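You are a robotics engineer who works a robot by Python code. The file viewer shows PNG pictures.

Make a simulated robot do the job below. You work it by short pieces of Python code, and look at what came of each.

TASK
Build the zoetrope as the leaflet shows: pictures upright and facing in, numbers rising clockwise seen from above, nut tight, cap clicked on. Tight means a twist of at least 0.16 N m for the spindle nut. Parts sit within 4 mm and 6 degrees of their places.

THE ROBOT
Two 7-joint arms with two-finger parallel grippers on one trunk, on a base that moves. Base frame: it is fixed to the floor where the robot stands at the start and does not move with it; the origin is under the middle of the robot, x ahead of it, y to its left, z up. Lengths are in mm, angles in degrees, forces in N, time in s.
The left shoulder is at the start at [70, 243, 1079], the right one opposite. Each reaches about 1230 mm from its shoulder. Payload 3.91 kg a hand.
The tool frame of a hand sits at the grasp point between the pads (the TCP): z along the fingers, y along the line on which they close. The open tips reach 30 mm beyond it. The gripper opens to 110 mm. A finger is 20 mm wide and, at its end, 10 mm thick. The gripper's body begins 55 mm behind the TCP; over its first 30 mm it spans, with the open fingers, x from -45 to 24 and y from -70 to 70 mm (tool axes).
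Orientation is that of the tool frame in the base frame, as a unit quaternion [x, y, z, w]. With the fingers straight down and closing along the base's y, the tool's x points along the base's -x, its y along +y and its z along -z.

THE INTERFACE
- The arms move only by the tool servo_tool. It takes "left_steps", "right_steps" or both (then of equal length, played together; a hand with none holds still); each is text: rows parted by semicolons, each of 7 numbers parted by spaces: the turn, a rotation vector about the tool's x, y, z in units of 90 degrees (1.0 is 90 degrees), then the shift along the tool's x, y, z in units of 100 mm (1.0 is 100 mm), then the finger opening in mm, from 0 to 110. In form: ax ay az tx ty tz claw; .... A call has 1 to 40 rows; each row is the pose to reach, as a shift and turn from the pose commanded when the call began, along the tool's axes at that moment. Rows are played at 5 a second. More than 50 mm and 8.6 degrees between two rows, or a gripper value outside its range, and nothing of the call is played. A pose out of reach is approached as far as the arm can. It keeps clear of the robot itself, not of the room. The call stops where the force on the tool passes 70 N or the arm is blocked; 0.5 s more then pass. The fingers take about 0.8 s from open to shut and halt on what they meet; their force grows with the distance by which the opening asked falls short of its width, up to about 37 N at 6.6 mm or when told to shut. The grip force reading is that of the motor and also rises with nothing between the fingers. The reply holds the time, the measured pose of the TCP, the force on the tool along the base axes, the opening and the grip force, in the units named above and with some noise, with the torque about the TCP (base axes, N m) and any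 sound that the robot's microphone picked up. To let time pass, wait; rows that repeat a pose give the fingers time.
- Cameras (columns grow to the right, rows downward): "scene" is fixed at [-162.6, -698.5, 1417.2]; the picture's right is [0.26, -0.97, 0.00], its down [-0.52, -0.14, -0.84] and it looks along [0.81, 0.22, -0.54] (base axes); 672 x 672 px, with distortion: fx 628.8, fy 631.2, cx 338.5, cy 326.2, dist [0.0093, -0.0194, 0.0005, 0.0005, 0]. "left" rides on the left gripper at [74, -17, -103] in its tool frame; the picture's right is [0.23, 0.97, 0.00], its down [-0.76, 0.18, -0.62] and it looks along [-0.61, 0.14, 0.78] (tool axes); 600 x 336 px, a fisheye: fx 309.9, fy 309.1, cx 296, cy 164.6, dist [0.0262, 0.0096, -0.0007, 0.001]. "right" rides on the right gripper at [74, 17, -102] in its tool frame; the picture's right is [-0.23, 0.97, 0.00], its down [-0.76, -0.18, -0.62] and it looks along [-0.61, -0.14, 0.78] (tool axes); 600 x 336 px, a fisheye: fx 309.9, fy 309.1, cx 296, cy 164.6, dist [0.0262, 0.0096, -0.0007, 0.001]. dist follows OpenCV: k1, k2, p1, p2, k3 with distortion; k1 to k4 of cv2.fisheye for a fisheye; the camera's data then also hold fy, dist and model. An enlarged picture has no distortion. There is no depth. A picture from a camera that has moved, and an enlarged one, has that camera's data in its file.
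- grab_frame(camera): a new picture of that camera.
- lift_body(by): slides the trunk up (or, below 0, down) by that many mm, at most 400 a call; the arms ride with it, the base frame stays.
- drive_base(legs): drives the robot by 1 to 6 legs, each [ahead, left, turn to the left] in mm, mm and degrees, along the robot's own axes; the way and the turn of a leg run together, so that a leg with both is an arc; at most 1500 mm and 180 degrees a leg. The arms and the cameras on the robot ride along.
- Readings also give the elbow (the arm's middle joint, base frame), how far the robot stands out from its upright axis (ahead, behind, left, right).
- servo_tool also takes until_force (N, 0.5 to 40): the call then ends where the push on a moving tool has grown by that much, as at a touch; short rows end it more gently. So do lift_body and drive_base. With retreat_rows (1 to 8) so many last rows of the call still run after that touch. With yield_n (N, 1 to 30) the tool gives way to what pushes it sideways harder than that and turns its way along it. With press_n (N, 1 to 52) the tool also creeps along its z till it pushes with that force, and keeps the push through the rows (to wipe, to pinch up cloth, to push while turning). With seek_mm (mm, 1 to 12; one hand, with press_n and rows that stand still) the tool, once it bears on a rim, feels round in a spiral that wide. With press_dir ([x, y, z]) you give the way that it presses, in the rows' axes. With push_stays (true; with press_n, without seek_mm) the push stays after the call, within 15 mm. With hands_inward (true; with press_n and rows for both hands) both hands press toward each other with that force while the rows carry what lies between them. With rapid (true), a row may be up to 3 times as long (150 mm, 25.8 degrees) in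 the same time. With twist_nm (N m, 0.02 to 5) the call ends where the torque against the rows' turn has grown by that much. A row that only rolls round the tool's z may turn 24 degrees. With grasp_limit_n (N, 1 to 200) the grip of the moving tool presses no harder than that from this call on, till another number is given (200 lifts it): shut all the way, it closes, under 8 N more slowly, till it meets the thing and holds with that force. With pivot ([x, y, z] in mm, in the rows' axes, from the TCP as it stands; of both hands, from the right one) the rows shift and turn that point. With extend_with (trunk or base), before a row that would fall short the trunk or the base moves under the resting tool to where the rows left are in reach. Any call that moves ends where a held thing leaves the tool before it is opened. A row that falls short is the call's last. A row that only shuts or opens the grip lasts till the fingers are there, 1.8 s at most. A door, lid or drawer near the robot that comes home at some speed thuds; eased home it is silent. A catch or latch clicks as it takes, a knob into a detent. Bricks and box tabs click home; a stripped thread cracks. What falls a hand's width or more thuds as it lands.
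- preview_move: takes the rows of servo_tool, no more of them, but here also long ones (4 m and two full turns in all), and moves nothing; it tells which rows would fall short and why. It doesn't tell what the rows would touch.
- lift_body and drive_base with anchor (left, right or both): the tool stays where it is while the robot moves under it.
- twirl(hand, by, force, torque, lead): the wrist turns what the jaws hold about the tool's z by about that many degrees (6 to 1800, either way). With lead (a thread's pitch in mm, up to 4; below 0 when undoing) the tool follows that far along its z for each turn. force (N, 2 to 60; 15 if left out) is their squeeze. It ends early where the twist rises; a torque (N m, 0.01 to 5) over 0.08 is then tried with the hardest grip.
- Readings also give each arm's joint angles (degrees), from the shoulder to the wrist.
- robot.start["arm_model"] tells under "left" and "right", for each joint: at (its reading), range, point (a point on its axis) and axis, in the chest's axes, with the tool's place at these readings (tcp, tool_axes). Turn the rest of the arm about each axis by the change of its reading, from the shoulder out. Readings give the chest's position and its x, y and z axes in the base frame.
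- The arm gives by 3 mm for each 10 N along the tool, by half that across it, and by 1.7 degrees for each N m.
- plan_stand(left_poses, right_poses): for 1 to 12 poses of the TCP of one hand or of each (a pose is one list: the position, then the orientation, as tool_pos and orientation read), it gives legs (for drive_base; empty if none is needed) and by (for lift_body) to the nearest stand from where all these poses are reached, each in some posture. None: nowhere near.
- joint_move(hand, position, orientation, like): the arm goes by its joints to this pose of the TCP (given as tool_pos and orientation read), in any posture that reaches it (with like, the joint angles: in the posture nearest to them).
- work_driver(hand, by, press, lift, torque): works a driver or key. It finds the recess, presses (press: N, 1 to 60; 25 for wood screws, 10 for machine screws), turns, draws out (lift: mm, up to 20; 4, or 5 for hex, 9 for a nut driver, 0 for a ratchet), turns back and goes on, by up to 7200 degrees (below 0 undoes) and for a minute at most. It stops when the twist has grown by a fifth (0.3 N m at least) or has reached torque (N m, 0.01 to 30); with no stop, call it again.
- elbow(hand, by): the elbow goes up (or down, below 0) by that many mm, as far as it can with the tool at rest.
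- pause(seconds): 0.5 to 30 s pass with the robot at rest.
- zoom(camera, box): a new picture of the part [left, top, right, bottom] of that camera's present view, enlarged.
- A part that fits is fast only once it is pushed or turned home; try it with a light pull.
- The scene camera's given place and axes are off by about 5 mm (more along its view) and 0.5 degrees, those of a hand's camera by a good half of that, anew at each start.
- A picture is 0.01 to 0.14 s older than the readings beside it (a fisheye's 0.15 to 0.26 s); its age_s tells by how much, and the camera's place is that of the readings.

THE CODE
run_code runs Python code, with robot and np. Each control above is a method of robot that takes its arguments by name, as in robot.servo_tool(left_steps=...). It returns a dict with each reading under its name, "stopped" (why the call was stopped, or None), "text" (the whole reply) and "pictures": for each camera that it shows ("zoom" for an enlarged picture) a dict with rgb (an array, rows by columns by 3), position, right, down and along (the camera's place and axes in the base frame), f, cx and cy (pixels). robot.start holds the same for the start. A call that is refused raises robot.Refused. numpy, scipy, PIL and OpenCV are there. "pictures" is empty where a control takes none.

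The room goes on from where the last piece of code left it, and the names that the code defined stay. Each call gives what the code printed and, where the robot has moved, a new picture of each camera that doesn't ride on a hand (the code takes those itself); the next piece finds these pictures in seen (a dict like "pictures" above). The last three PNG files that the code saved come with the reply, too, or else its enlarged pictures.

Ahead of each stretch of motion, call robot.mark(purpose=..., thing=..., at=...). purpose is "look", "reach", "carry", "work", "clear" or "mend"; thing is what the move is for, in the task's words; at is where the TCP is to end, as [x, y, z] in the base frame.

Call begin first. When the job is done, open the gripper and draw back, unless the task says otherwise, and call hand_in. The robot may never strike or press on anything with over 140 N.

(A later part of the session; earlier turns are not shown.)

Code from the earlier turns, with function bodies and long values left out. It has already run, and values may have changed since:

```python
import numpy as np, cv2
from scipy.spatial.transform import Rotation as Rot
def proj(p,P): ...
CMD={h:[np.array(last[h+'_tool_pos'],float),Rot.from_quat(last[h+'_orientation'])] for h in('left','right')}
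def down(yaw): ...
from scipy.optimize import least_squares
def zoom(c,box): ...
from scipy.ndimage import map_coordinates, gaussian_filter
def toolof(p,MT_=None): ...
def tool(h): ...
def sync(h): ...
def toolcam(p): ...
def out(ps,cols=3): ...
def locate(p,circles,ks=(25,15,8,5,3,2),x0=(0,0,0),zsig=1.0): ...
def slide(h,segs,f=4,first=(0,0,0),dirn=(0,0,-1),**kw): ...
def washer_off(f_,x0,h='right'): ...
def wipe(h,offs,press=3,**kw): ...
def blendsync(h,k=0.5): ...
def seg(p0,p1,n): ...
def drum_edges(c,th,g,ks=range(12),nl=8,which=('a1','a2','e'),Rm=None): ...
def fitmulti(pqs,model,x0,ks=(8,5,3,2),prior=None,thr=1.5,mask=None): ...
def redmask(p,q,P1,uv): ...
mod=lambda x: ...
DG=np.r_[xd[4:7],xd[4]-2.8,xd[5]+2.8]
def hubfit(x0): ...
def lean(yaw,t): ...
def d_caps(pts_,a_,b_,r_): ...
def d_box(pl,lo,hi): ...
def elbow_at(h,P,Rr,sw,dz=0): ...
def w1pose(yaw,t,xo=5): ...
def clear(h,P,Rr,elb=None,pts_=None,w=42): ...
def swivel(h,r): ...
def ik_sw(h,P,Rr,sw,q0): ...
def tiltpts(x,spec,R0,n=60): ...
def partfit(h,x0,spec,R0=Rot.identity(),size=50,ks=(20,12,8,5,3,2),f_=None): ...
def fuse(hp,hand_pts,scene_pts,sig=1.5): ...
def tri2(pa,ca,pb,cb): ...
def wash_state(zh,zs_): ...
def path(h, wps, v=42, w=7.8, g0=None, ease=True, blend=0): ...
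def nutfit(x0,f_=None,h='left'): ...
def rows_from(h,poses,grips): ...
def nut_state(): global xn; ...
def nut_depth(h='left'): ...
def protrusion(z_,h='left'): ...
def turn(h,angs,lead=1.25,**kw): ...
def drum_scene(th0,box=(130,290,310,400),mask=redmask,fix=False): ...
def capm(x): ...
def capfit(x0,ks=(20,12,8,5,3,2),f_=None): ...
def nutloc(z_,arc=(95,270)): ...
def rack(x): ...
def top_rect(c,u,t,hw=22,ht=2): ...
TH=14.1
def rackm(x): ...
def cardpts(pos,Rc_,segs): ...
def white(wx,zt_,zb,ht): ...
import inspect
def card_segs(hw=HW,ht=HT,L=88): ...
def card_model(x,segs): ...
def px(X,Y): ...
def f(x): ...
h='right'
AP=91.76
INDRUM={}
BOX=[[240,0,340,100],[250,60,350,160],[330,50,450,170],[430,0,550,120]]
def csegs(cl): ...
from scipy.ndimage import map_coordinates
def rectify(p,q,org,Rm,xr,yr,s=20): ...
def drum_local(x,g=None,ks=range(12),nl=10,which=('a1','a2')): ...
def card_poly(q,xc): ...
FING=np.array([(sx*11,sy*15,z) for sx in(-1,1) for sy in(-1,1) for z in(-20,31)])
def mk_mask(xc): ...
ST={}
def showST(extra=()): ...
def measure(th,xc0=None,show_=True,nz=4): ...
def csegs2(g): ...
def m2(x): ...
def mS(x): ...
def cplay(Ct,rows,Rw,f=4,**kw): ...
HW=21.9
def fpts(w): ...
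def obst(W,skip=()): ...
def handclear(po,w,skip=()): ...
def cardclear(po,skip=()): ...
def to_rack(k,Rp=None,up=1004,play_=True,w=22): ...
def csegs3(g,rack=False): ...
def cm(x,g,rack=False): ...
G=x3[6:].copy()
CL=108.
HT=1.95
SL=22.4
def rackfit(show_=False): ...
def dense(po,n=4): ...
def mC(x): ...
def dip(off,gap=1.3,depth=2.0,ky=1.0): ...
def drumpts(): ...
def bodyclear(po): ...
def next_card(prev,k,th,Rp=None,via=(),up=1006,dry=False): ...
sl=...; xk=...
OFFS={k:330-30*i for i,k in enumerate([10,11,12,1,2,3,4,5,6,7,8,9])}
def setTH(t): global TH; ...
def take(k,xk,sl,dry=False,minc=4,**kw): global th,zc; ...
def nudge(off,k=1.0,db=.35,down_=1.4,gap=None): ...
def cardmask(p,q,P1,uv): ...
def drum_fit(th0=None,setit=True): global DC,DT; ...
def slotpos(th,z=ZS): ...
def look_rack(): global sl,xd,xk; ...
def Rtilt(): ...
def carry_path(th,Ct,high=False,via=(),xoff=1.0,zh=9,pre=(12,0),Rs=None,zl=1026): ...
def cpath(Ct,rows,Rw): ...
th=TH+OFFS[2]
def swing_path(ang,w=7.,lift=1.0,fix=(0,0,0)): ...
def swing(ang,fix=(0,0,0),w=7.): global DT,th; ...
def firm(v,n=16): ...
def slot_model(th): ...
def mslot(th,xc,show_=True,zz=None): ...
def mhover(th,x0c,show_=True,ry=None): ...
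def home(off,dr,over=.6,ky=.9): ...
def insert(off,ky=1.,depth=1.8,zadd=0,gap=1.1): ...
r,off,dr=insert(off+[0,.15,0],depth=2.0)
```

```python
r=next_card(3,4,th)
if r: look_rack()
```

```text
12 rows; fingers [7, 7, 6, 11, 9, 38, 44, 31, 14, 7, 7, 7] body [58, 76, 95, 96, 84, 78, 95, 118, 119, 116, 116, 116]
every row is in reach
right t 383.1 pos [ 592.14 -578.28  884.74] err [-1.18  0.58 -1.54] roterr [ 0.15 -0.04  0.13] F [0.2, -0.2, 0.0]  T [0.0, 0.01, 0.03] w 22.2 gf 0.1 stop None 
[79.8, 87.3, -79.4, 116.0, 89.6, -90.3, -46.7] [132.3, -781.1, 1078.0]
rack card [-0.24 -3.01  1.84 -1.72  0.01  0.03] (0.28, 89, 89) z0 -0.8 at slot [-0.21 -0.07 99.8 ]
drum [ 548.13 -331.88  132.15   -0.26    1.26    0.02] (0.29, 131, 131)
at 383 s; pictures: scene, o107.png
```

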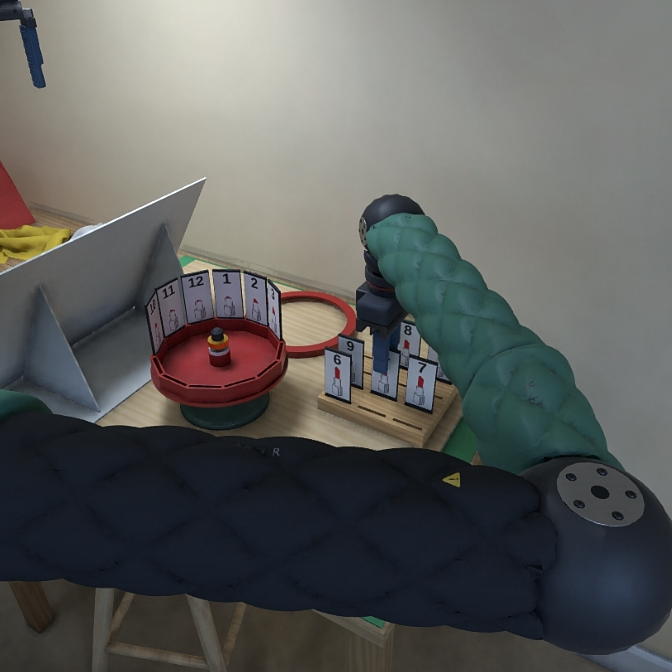

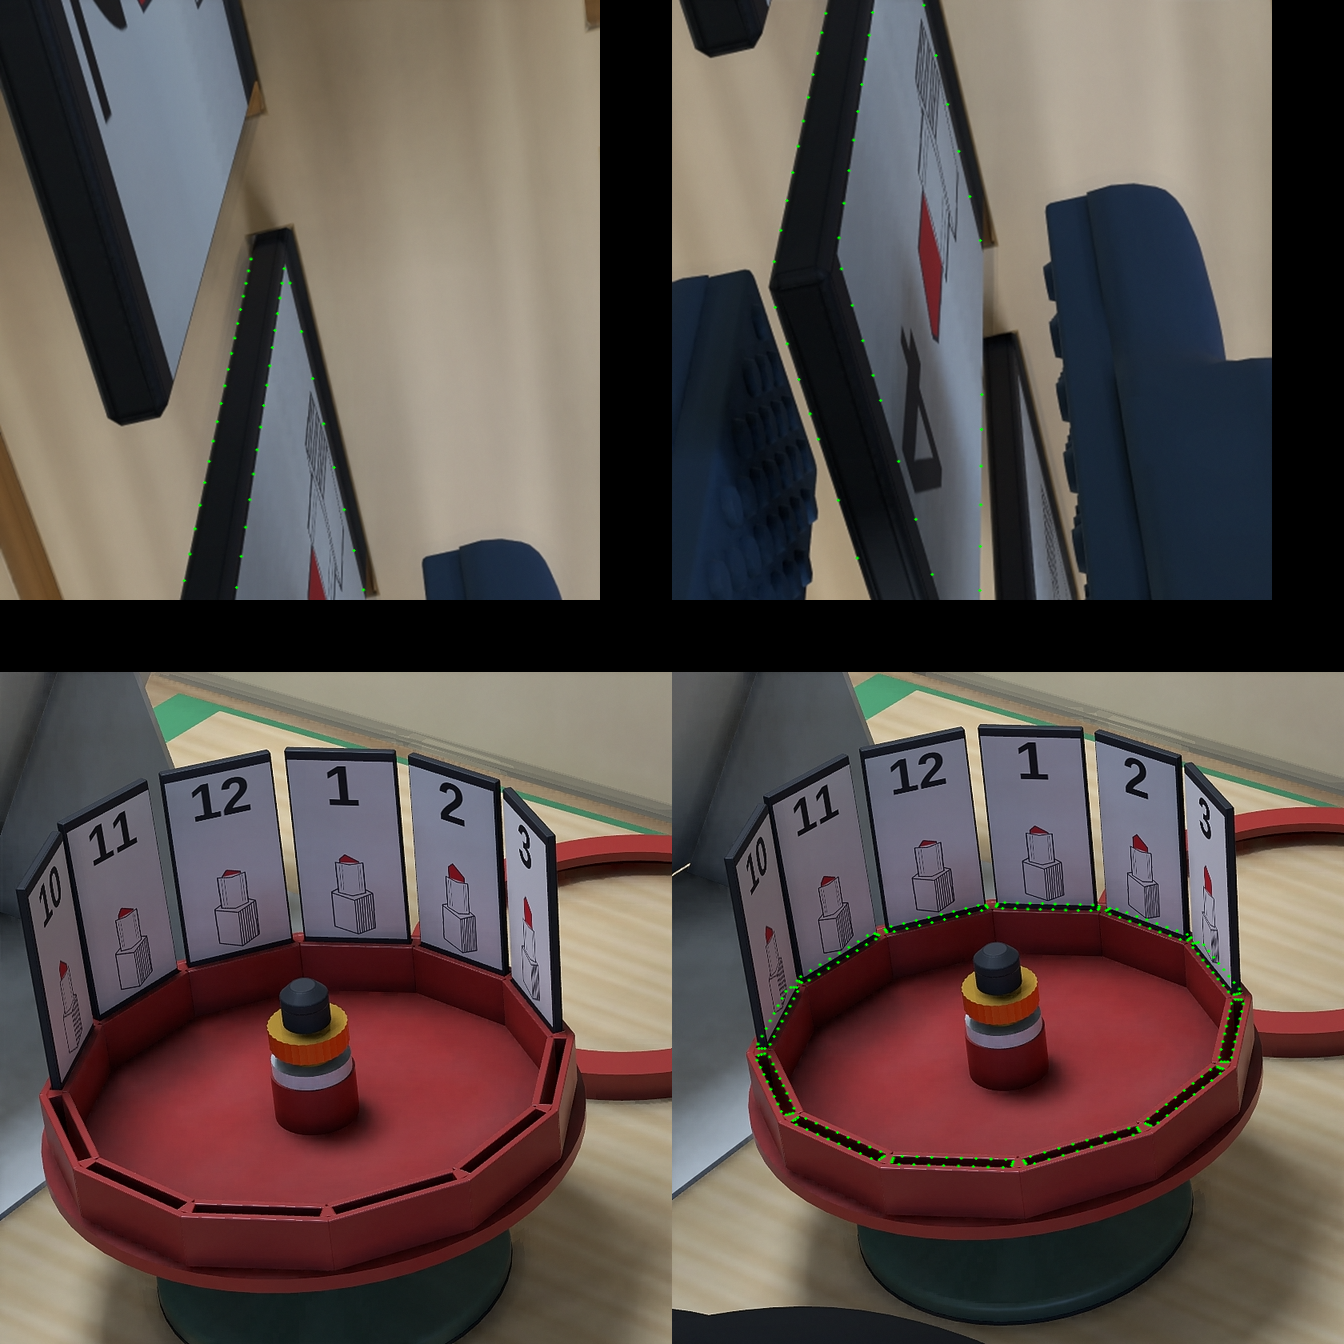

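```python
def zmix(xk):
    x=xk.copy(); z0=tool(h)[0][2]-885.5; x[2]=.5*xk[2]+.5*z0; return x
r=take(4,zmix(xk),sl,pre=(9,-8),xoff=.3)
if r: off,dr=mhover(th,ST['x0c'])
```

```text
17 rows; card clearance [14, 14, 14, 14, 14, 16, 29, 32, 31, 31, 31, 34, 23, 16, 12, 8, 6]
fingers [26, 26, 28, 53, 86, 108, 111, 110, 99, 83, 70, 60, 53, 46, 34, 25, 22] body [115, 115, 118, 130, 150, 163, 154, 143, 135, 131, 129, 128, 128, 122, 108, 95, 91]
every row is in reach
right t 383.7 pos [ 591.98 -578.4   884.97] err [-1.34  0.46 -1.31] roterr [ 0.19 -0.01  0.14] F [0.4, 0.1, 0.3] [0.07, -0.09, 0.22] T [-0.04, -0.03, 0.0] w 3.4 gf 37.2 stop None 
right t 387.6 pos [ 562.31 -421.35  988.25] err [ 0.94  1.56 -0.6 ] roterr [0.1  0.1  0.08] F [0.2, 0.3, -0.4]  T [0.02, -0.02, 0.03] w 3.4 gf 37.1 stop None 
[87.7, 80.1, -74.7, 128.9, 95.8, -97.7, 36.8] [197.4, -770.8, 1087.2]
card [-0.29 -0.14 -0.44 -0.1   0.25  0.08] (0.32, 83, 83)
slot [  0.15  -1.58 117.33   0.23   4.36   0.13] (0.29, 79, 83) exp [  1.3  -1.6 118.2   0.1   4.3   0.1]
  corner from slot end [ 0.23  1.58 -8.17] rot [-0.33 -4.11 -0.05]
at 388 s; pictures: scene, o108.png
```

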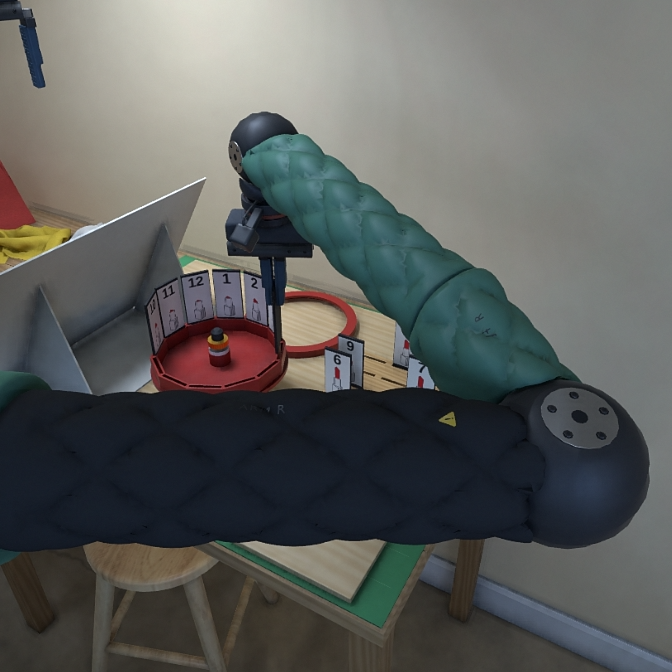

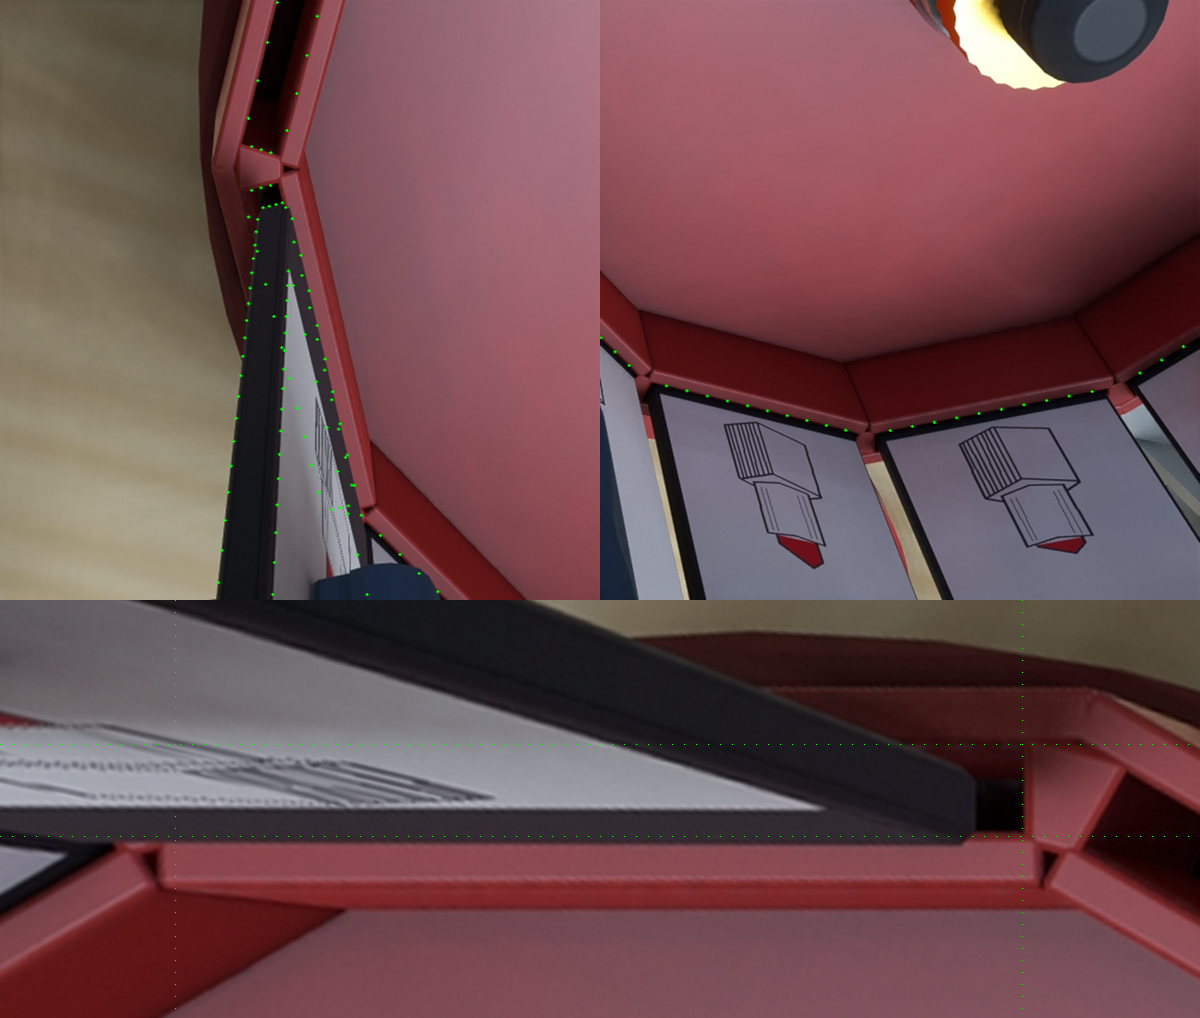

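```python
r,off,dr=insert(off+[0,.4,0],depth=2.0,gap=1.2)
```

```text
went 11.0 of 10.2 right t 389.0 pos [ 561.44 -424.98  979.16] err [-1.51 -0.38  0.5 ] roterr [-0.05  0.02  0.02] F [0.2, 0.1, 0.2]  T [0.01, 0.0, -0.04] w 3.4 gf 36.6 stop  
slot [ -0.39   3.81 109.41  -0.03   3.38   0.51] (0.47, 64, 82) exp [ -0.8   2.1 109.2  -0.    4.4   0. ]
  corner from slot end [ 0.12 -3.93 -0.62] rot [-0.06 -3.13 -0.43]
held at the mouth
at 389 s; pictures: scene, o109.png
```

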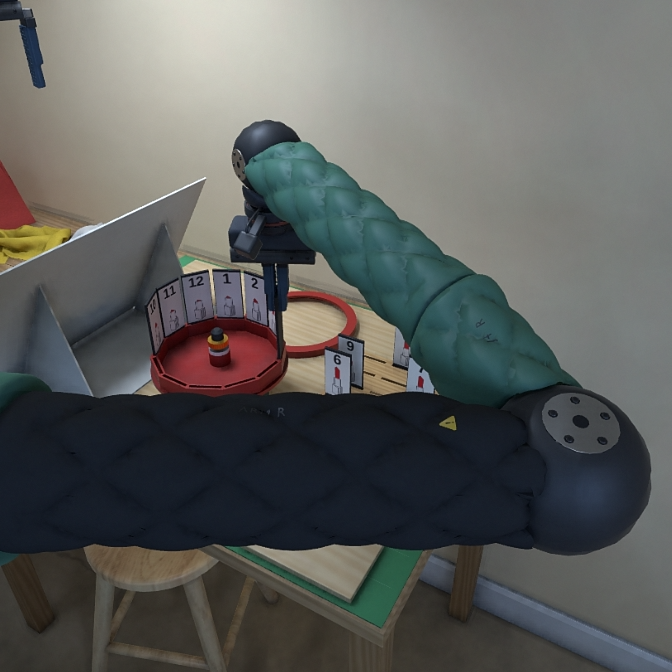

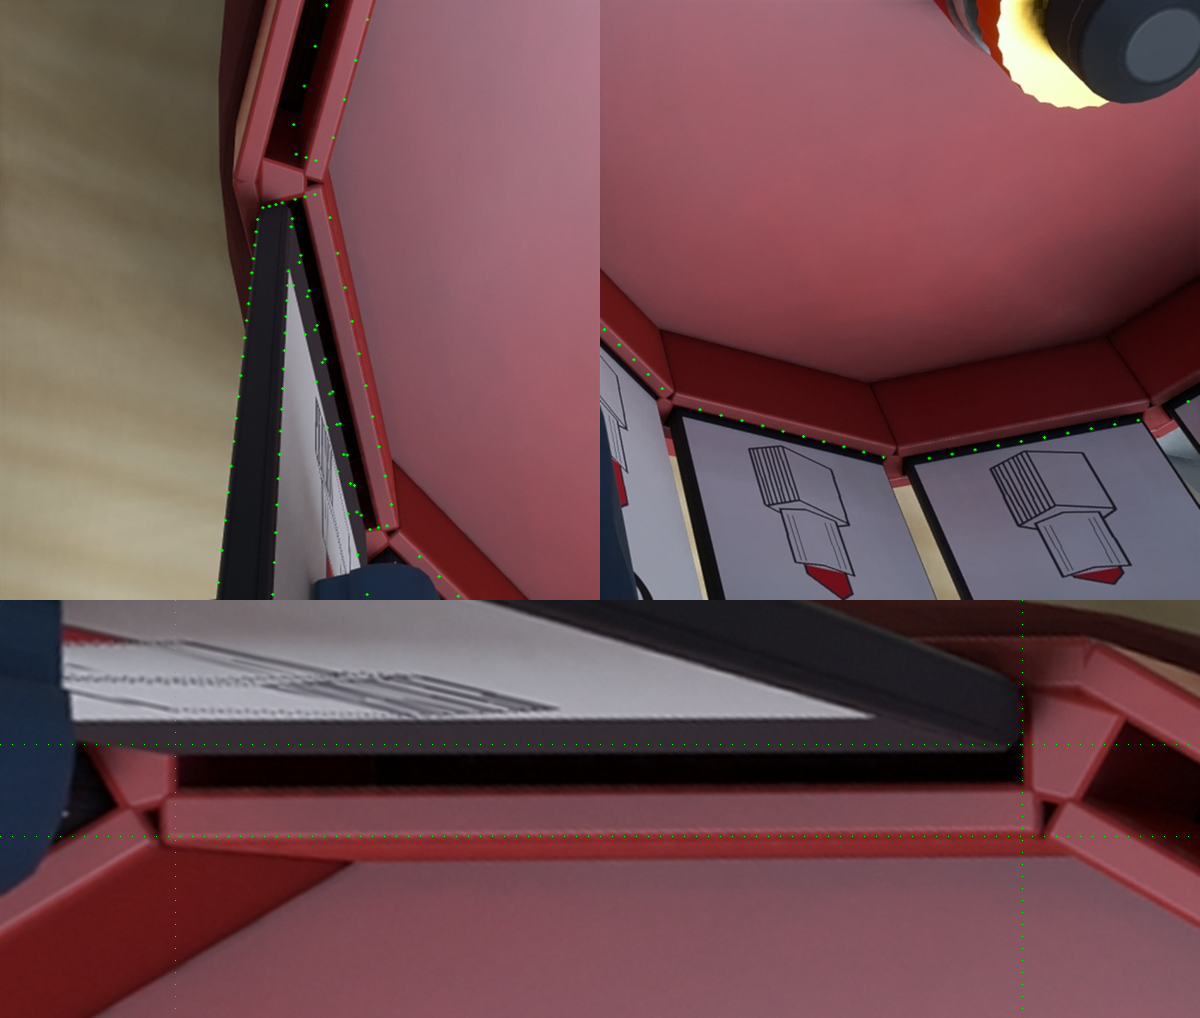

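```python
def mslot(th,xc,show_=True,zz=None):
    zz=zz or [zoom(h,b) for b in BOX]; qq=[toolcam(z_) for z_ in zz]
    P,Rr=toolof(zz[0]); x0=np.r_[Rr.inv().apply(slotpos(th)-P),(Rr.inv()*Rtilt()*down(th+90)).as_euler('xyz',degrees=True)]; best=[]
    A,B,tag=slot_model(th)
    def mod(x):
        Rm=Rot.from_euler('xyz',x[3:6],degrees=True); return x[:3]+Rm.apply(A),x[:3]+Rm.apply(B)
    def mask(p,q,P1,uv):
        ok=mk_mask(xc)(p,q,P1,uv)
        for k,t_ in INDRUM.items():
            C=np.array([(sx*(HW+.5),sy*(HT+(2.5 if z==0 else .5)),z) for sx in(-1,1) for sy in(-1,1) for z in(0,CL-22)])
            W=Rr.inv().apply(slotpos(t_,848+CL)+down(t_+90).apply(C)-P)
            if ((W-q['position'])@q['along']).min()<15: continue
            poly=cv2.convexHull(proj(q,W).astype(np.float32)); vis=np.array([cv2.pointPolygonTest(poly,(float(u),float(v)),True)<-3 for u,v in uv])
            inside=(Rr.apply(q['position'])+P-slotpos(t_))@down(t_+90).apply([0,1,0])>12
            ok&=vis|((tag==k)&inside)
        return ok
    def contrast(x):
        Rm=Rot.from_euler('xyz',x[3:6],degrees=True); v=[]
        for a_ in(89.34-.9,89.34+.6):
            M=x[:3]+Rm.apply(drum_edges([0,AP,0],-90,[a_]+list(DG[1:]),ks=[-3,-2,-1,0,1],nl=10,which=('a1',))[0]); vv=[]
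            for p,q in((zz[0],qq[0]),(zz[2],qq[2])):
                uv=proj(q,M); ok=(uv>2).all(1)&(uv<597).all(1); vv.append(p['rgb'][uv[ok,1].astype(int),uv[ok,0].astype(int),0].astype(float))
            v.append(np.concatenate(vv).mean())
        return v[0]-v[1]
    for d in([0,0,0],[0,1.,0],[0,-1.,0],[0,2.,0],[0,-2.,0],[1.5,0,0],[-1.5,0,0]):
        xs,qs=fitmulti(list(zip(zz,qq)),mod,x0+np.r_[d,0,0,0],ks=(10,7,5,4,3),thr=1.2,mask=mask,prior=lambda y:np.r_[firm((y[3:5]-x0[3:5])/.6),firm((y[2]-x0[2])/1.2)]); best.append((qs[1]-60*qs[0]-1*np.sum((xs[:3]-x0[:3])**2)+contrast(xs),xs,qs))
    best.sort(key=lambda b:-b[0]); _,xs,qs=best[0]
    Rc=Rot.from_euler('xyz',xc[3:6],degrees=True); Rm=Rot.from_euler('xyz',xs[3:],degrees=True)
    Ct=xc[:3]+Rc.apply([HW,0,CL]); off=Rm.inv().apply(Ct-xs[:3])-[SL,0,0]; dr=(Rm.inv()*Rc).as_rotvec(degrees=True)
    print('slot',xs.round(2),qs,'contrast %.0f'%contrast(xs),'exp',x0.round(1)); print('  corner from slot end',off.round(2),'rot',dr.round(2))
    ST.update(xc=xc[:6],xs=xs,off=off,dr=dr,zz=zz,qq=qq,Rw=Rr*Rm,tool=(P,Rr),Ct=Ct,M=mod(xs)[0])
    if show_: showST()
    return off,dr
xd,im=drum_fit(setit=False)
off,dr=mslot(th,ST['xc'])
```

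```text
drum [ 548.   -332.1   132.13   -0.03    1.1     0.02] (0.34, 121, 121)
slot [ -0.77   0.98 111.7   -1.85   4.14   0.25] (0.53, 56, 77) contrast 74 exp [ -0.8   2.1 109.2  -0.    4.4   0. ]
  corner from slot end [ 0.7  -0.92 -2.6 ] rot [ 1.75 -3.89 -0.23]
at 389 s; pictures: o110.png
```

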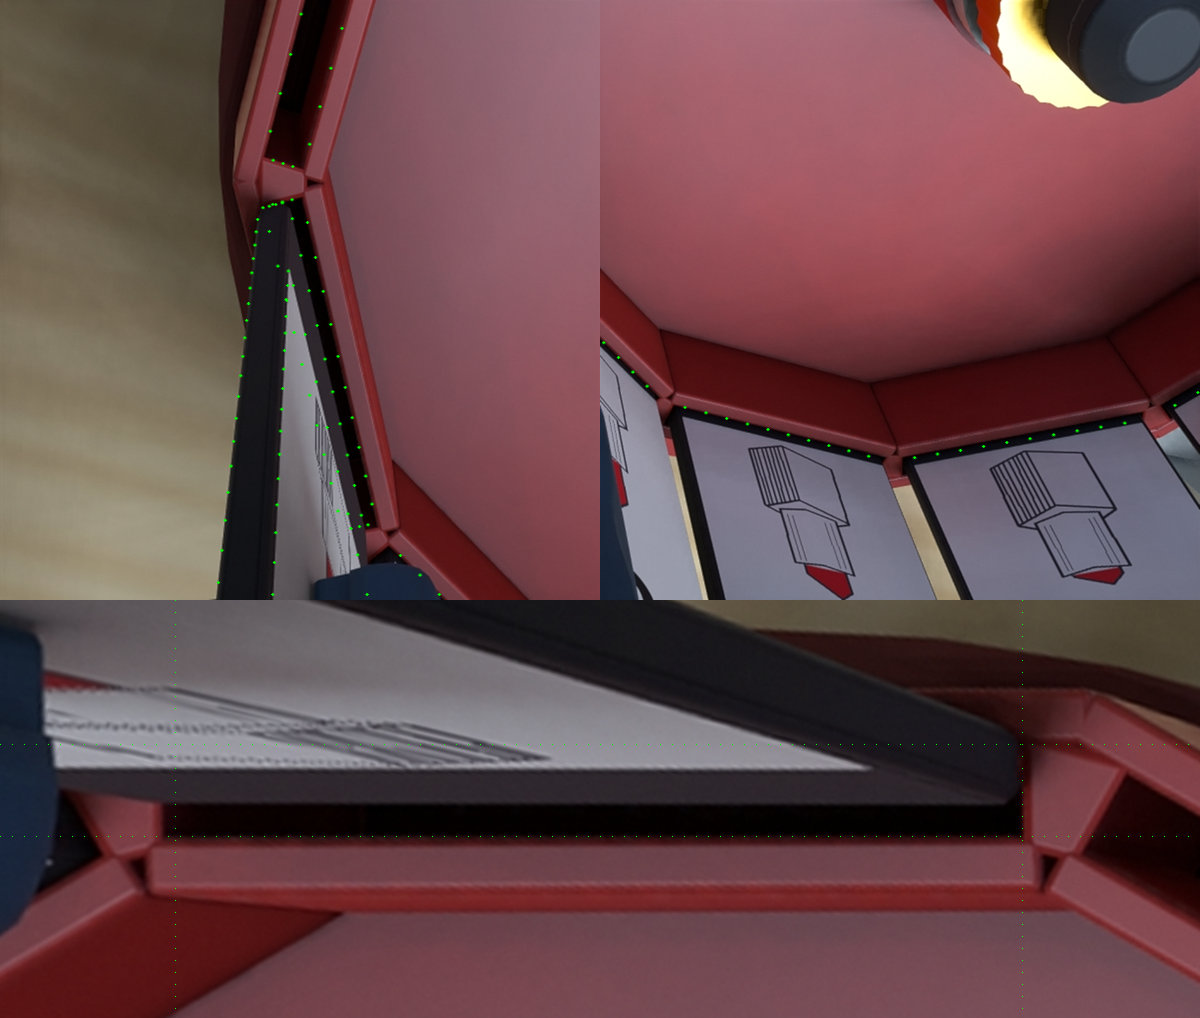

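```python
ST['Rw']=Rtilt()*down(th+90)
r=cplay(ST['Ct'],[(-.5,.7,-.5,0),(-1.,1.35,-.3,0),(-1.,1.35,.8,0),(-1.,1.35,2.0,0)],ST['Rw'],f=3.5)
off,dr=mslot(th,ST['xc'])
```

```text
went 0.1 of 2.0 right t 390.2 pos [ 563.17 -421.85  976.89] err [-0.44  1.23  0.26] roterr [0.06 0.07 0.05] F [0.0, -0.2, -0.7]  T [0.01, 0.0, -0.02] w 3.4 gf 37.0 stop  
slot [ -0.21  -0.59 106.34  -0.1    4.51  -0.25] (0.35, 70, 75) contrast -35 exp [  1.5  -0.8 106.8   0.1   4.3   0. ]
  corner from slot end [-0.26  0.76  2.87] rot [-0.02 -4.26  0.33]
at 390 s; pictures: scene, o111.png
```

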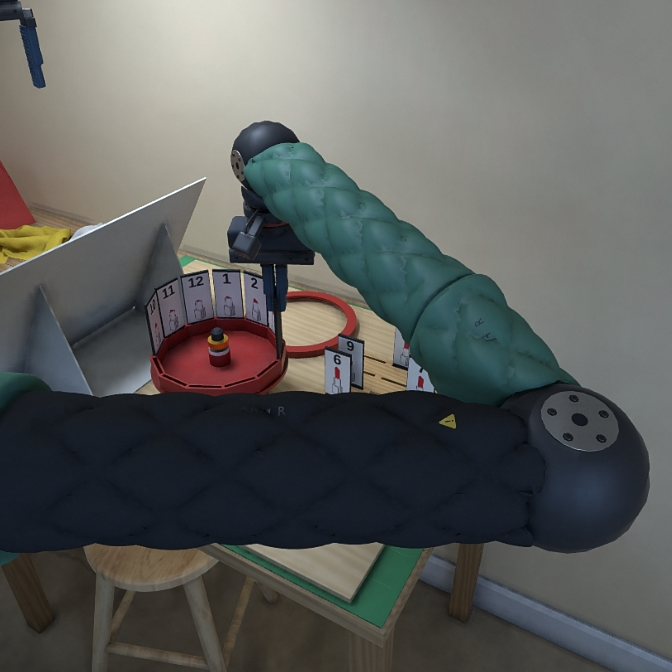

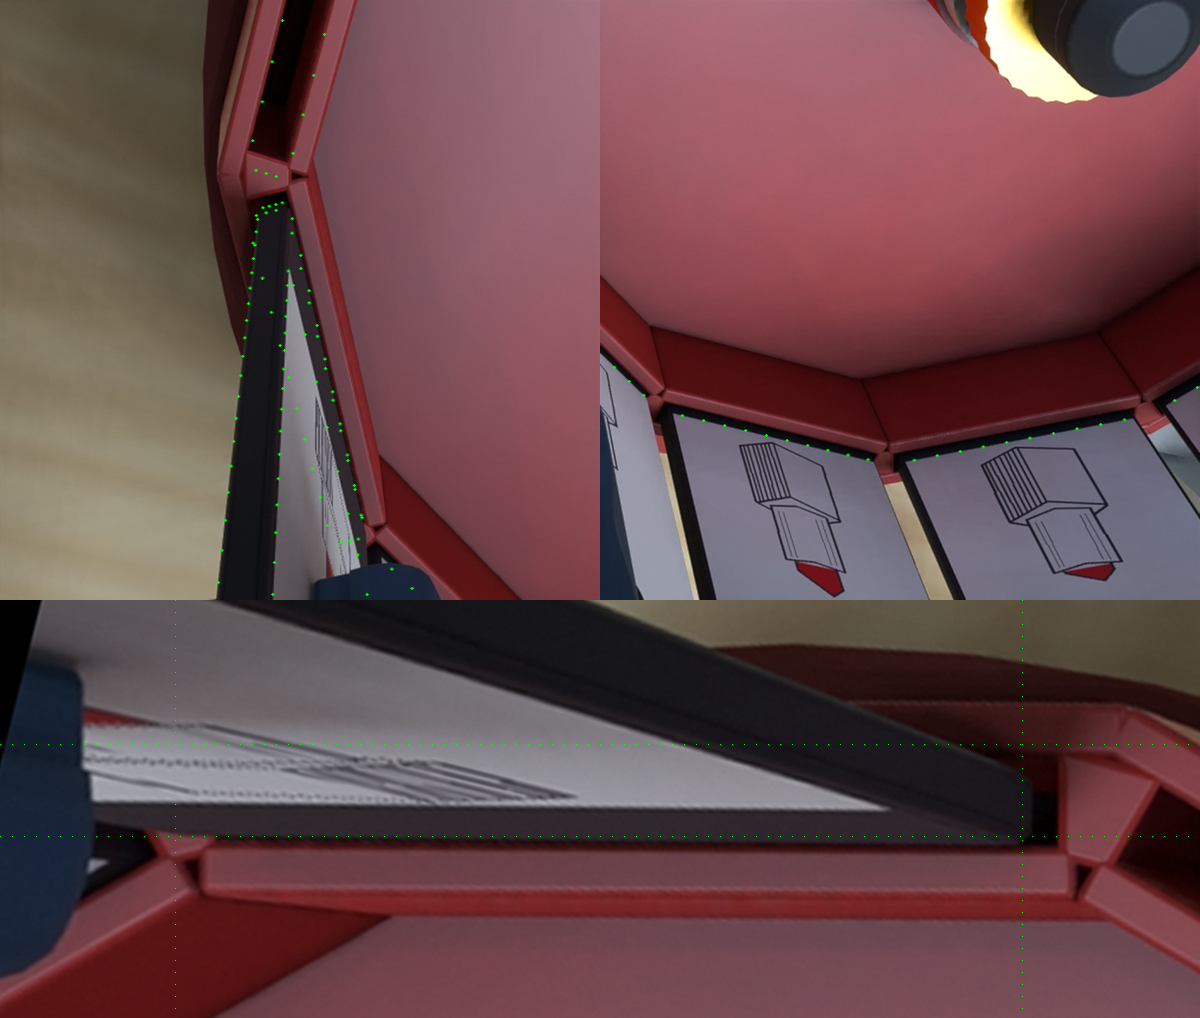

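```python
def slot_model(th):
    occ={int(round((t_-th)/30))%12:k for k,t_ in INDRUM.items()}; A=[];B=[];C=[];tag=[]
    a1,a2,hl=89.34,94.18,22.35
    for j in range(12):
        kk=(-j)%12; t_=np.radians(-90+30*j); u=np.array([np.cos(t_),np.sin(t_),0]); t=np.array([-u[1],u[0],0])
        L_=[(a1*u-(hl-3)*t,a1*u+(hl-3)*t,12,u)]
        if kk not in occ: L_+=[(a2*u-(hl-3)*t,a2*u+(hl-3)*t,10,-u)]
        for s_ in(-1,1):
            if kk not in occ: L_+=[((a1+.9)*u+s_*hl*t,(a2-.9)*u+s_*hl*t,6 if j in(0,1) else 3,-s_*t)]
        for p0,p1,n_,d in L_:
            a,b=seg(p0,p1,n_); A.append(a);B.append(b);C.append(a+.05*d);tag+=[occ.get(kk,0)]*n_
    o=[0,AP,0]; return np.vstack(A)+o,np.vstack(B)+o,np.vstack(C)+o,np.array(tag)
def signedfit(pqs,mod,x0,ks,prior,mask,thr=2.5):
    x=np.array(x0,float); ims=[]
    for p,q in pqs:
        if '_f' not in p: c=p['rgb'].astype(np.float32); p['_f']=gaussian_filter(c[...,0]-.6*c[...,1],1.0)
        ims.append(p['_f'])
    for k in ks:
        P1,P2,P3=mod(x); dat=[]
        for (p,q),im in zip(pqs,ims):
            uv=proj(q,P1); t=proj(q,P2)-uv; nr=np.c_[t[:,1],-t[:,0]]; nr/=np.linalg.norm(nr,axis=1,keepdims=True); nr*=np.sign(((proj(q,P3)-uv)*nr).sum(1))[:,None]
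            H,W=im.shape; vis=(uv[:,0]>3)&(uv[:,0]<W-3)&(uv[:,1]>3)&(uv[:,1]<H-3)&((P1-q['position'])@q['along']>10)
            if not vis.any(): continue
            idx=np.where(vis)[0]; idx=idx[mask(p,q,idx,uv[idx])]
            if not len(idx): continue
            ts=np.arange(-k-.5,k+.51,.25); S=uv[idx,None]+ts[None,:,None]*nr[idx,None]; v=map_coordinates(im,[S[...,1],S[...,0]],order=1,mode='nearest')
            g=v[:,:-4]-v[:,4:]; i=g.argmax(1); ok=(i>0)&(i<g.shape[1]-1)&(g.max(1)>thr); E=S[np.arange(len(idx)),i+2]
            dat.append((q,idx[ok],E[ok],nr[idx][ok]))
        def f(y):
            M=mod(y)[0]; return np.r_[np.concatenate([((proj(q,M[idx])-E)*nr).sum(1) for q,idx,E,nr in dat if len(idx)]),prior(y)]
        s=least_squares(f,x,loss='cauchy',f_scale=max(.8,k/3)); x=s.x
    N=sum(len(d[1]) for d in dat); r_=s.fun[:N]; inl=np.abs(r_)<1.3
    return x,(round(float(np.sqrt(np.mean(r_[inl]**2))),2),int(inl.sum()),N)
def mslot(th,xc,show_=True,zz=None):
    zz=zz or [zoom(h,b) for b in BOX]; qq=[toolcam(z_) for z_ in zz]
    P,Rr=toolof(zz[0]); x0=np.r_[Rr.inv().apply(slotpos(th)-P),(Rr.inv()*Rtilt()*down(th+90)).as_euler('xyz',degrees=True)]; best=[]
    A,B,C_,tag=slot_model(th)
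    def mod(x):
        Rm=Rot.from_euler('xyz',x[3:6],degrees=True); return x[:3]+Rm.apply(A),x[:3]+Rm.apply(B),x[:3]+Rm.apply(C_)
    polys={}
    for q in qq:
        L_=[(card_poly(q,xc),3,-1,False),(cv2.convexHull(proj(q,FING).astype(np.float32)),8,-1,False)]
        for k,t_ in INDRUM.items():
            C=np.array([(sx*(HW+.5),sy*(HT+(2.5 if z==0 else .5)),z) for sx in(-1,1) for sy in(-1,1) for z in(0,CL-22)])
            W=Rr.inv().apply(slotpos(t_,848+CL)+down(t_+90).apply(C)-P)
            if ((W-q['position'])@q['along']).min()<15: continue
            L_.append((cv2.convexHull(proj(q,W).astype(np.float32)),3,k,(Rr.apply(q['position'])+P-slotpos(t_))@down(t_+90).apply([0,1,0])>12))
        polys[id(q)]=L_
    def mask(p,q,idx,uv):
        ok=np.ones(len(uv),bool)
        for poly,mg,k,inside in polys[id(q)]:
            ok&=np.array([cv2.pointPolygonTest(poly,(float(u),float(v)),True)<-mg for u,v in uv])|((tag[idx]==k)&inside)
        return ok
    for d in([0,0,0],[0,1.5,0],[0,-1.5,0],[1.5,0,0],[-1.5,0,0]):
        xs,qs=signedfit(list(zip(zz,qq)),mod,x0+np.r_[d,0,0,0],(18,12,8,5,4,3),lambda y:np.r_[firm((y[3:5]-x0[3:5])/.5),firm((y[2]-x0[2])/1.2)],mask); best.append((qs[1]-30*qs[0],xs,qs))
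    best.sort(key=lambda b:-b[0]); _,xs,qs=best[0]
    Rc=Rot.from_euler('xyz',xc[3:6],degrees=True); Rm=Rot.from_euler('xyz',xs[3:],degrees=True)
    Ct=xc[:3]+Rc.apply([HW,0,CL]); off=Rm.inv().apply(Ct-xs[:3])-[SL,0,0]; dr=(Rm.inv()*Rc).as_rotvec(degrees=True)
    print('slot',xs.round(2),qs,'spread',np.ptp([b[1][:3] for b in best],axis=0).round(2),'exp',x0.round(1)); print('  corner from slot end',off.round(2),'rot',dr.round(2))
    ST.update(xc=xc[:6],xs=xs,off=off,dr=dr,zz=zz,qq=qq,Rw=Rr*Rm,tool=(P,Rr),Ct=Ct,M=mod(xs)[0])
    if show_: showST()
    return off,dr
off,dr=mslot(th,ST['xc'])
```

```text
slot [  1.17  -0.24 108.16   0.28   4.38   0.16] (0.25, 101, 101) spread [0.01 0.01 0.03] exp [  1.5  -0.8 106.8   0.1   4.3   0. ]
  corner from slot end [-1.49  0.26  0.91] rot [-0.38 -4.13 -0.08]
at 390 s; pictures: o112.png
```

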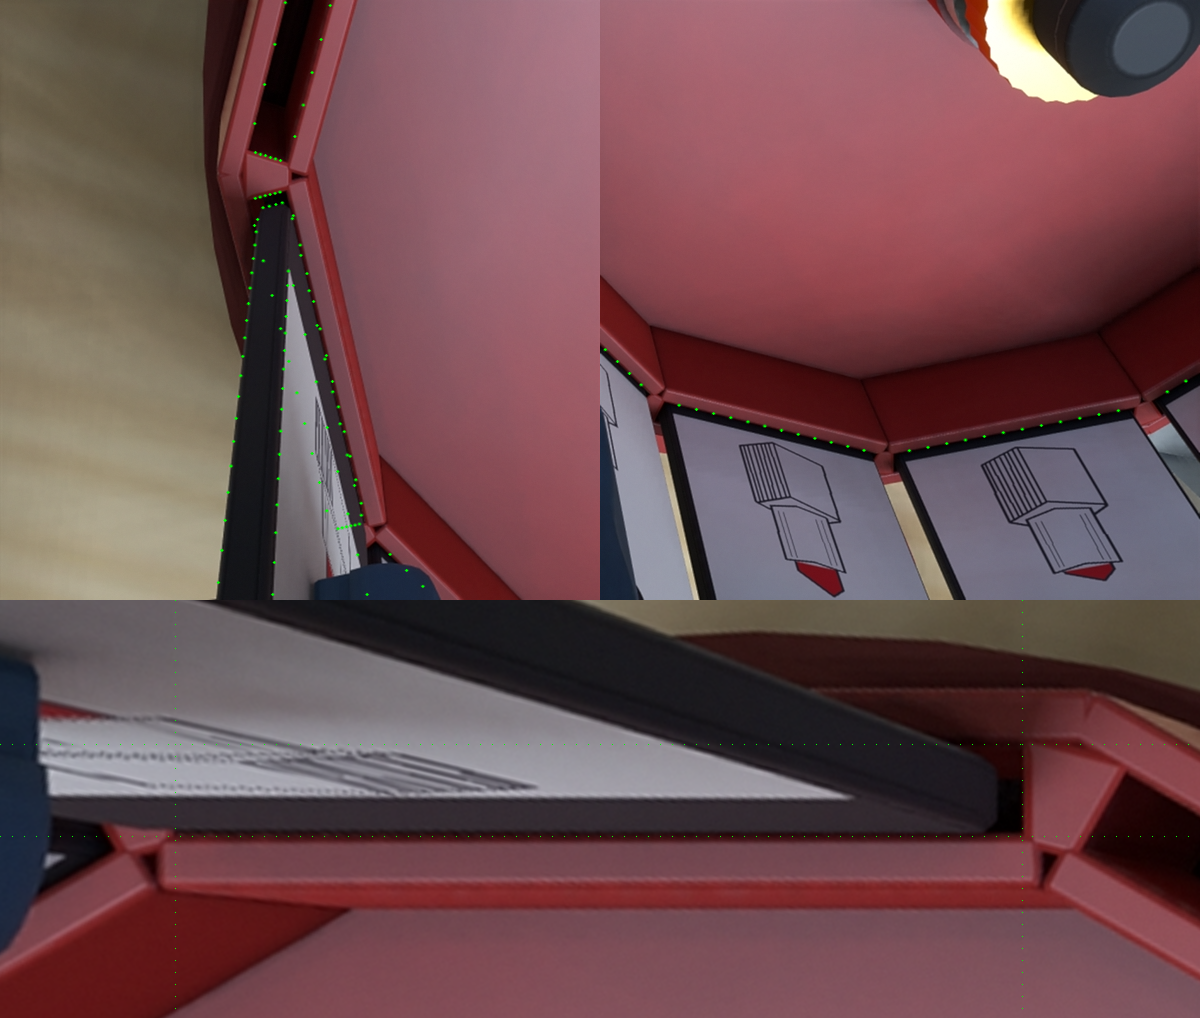

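```python
r=home(off,dr,ky=1.0); z1=zoom(h,BOX[0]); out([z1],1)
```

```text
went 22.8 of 27.9 right t 393.9 pos [ 569.28 -422.65  952.71] err [-0.28 -0.41 -1.16] roterr [ 0.2   0.11 -0.04] F [0.2, 1.4, 1.2]  T [0.03, -0.04, -0.03] w 3.4 gf 37.2 stop stopped in row 16 (right hand): the forc 
depth 23.7
at 394 s; pictures: scene, o113.png
```

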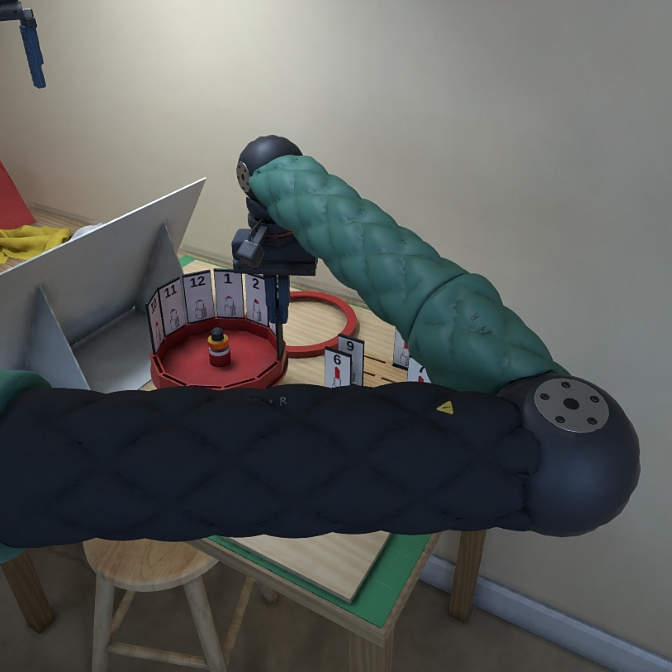

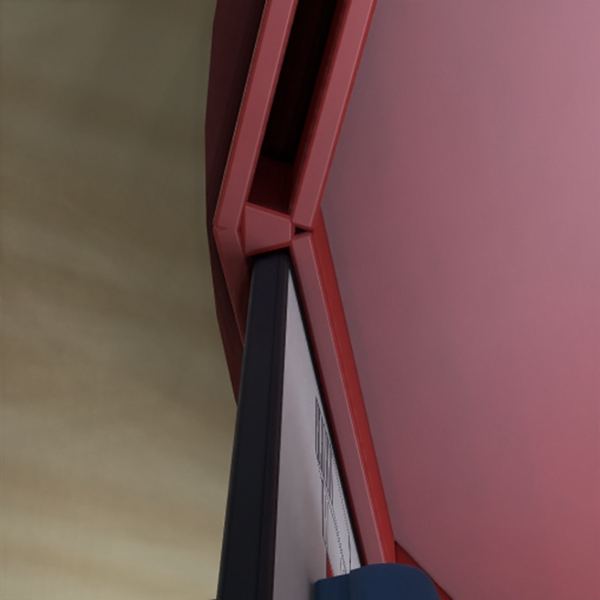

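```python
def swing_checked(k,ang):
    global th
    xd,im=drum_fit(); th=TH+OFFS[k]
    Rw=Rtilt()*down(th+90); true=slotpos(th,848+CL)-Rw.apply([ST['xc'][0],0,ST['xc'][2]]); d=true-CMD[h][0]; u=np.array([np.cos(np.radians(th)),np.sin(np.radians(th)),0])
    print('th %.1f'%th,'geometry-CMD',d,'radial %.1f'%(d@u))
    return swing(ang,fix=u*np.clip(d@u,-1.2,1.2)*.8,w=7.5)
r=swing_checked(4,60)
if np.linalg.norm(r['right_wrist_force'])<5:
    r=next_card(4,5,th)
    if r: look_rack()
```

```text
drum [ 548.12 -332.32  131.82    0.8     1.2     0.02] (0.32, 115, 117)
th 281.8 geometry-CMD [-1.16 -1.14  0.02] radial 0.9
right t 396.4 pos [ 637.41 -358.14  955.11] err [-0.12  0.51  0.65] roterr [0.28 0.08 0.08] F [-1.7, 0.6, 0.9]  T [-0.04, 0.12, 0.04] w 3.4 gf 36.8 stop None 
14 rows; fingers [8, 8, 8, 14, 16, 51, 60, 50, 41, 31, 16, 7, 7, 7] body [62, 81, 99, 99, 91, 94, 114, 144, 177, 185, 188, 188, 188, 188]
every row is in reach
right t 400.4 pos [ 656.34 -653.98  887.3 ] err [0.46 1.17 1.03] roterr [0.36 0.1  0.01] F [0.5, -1.1, -0.1]  T [0.01, 0.0, 0.0] w 22.2 gf 0.0 stop None 
[78.3, 83.5, -77.3, 102.4, 88.9, -91.1, -56.6] [163.5, -775.5, 1073.6]
rack card [ 0.05 -2.89 -0.5  -1.37 -0.04 -0.09] (0.36, 88, 88) z0 1.8 at slot [-0.01 -0.54 97.47]
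drum [ 547.88 -331.93  192.68   -1.06    0.28    0.01] (0.31, 113, 113)
at 400 s; pictures: scene, o114.png
```

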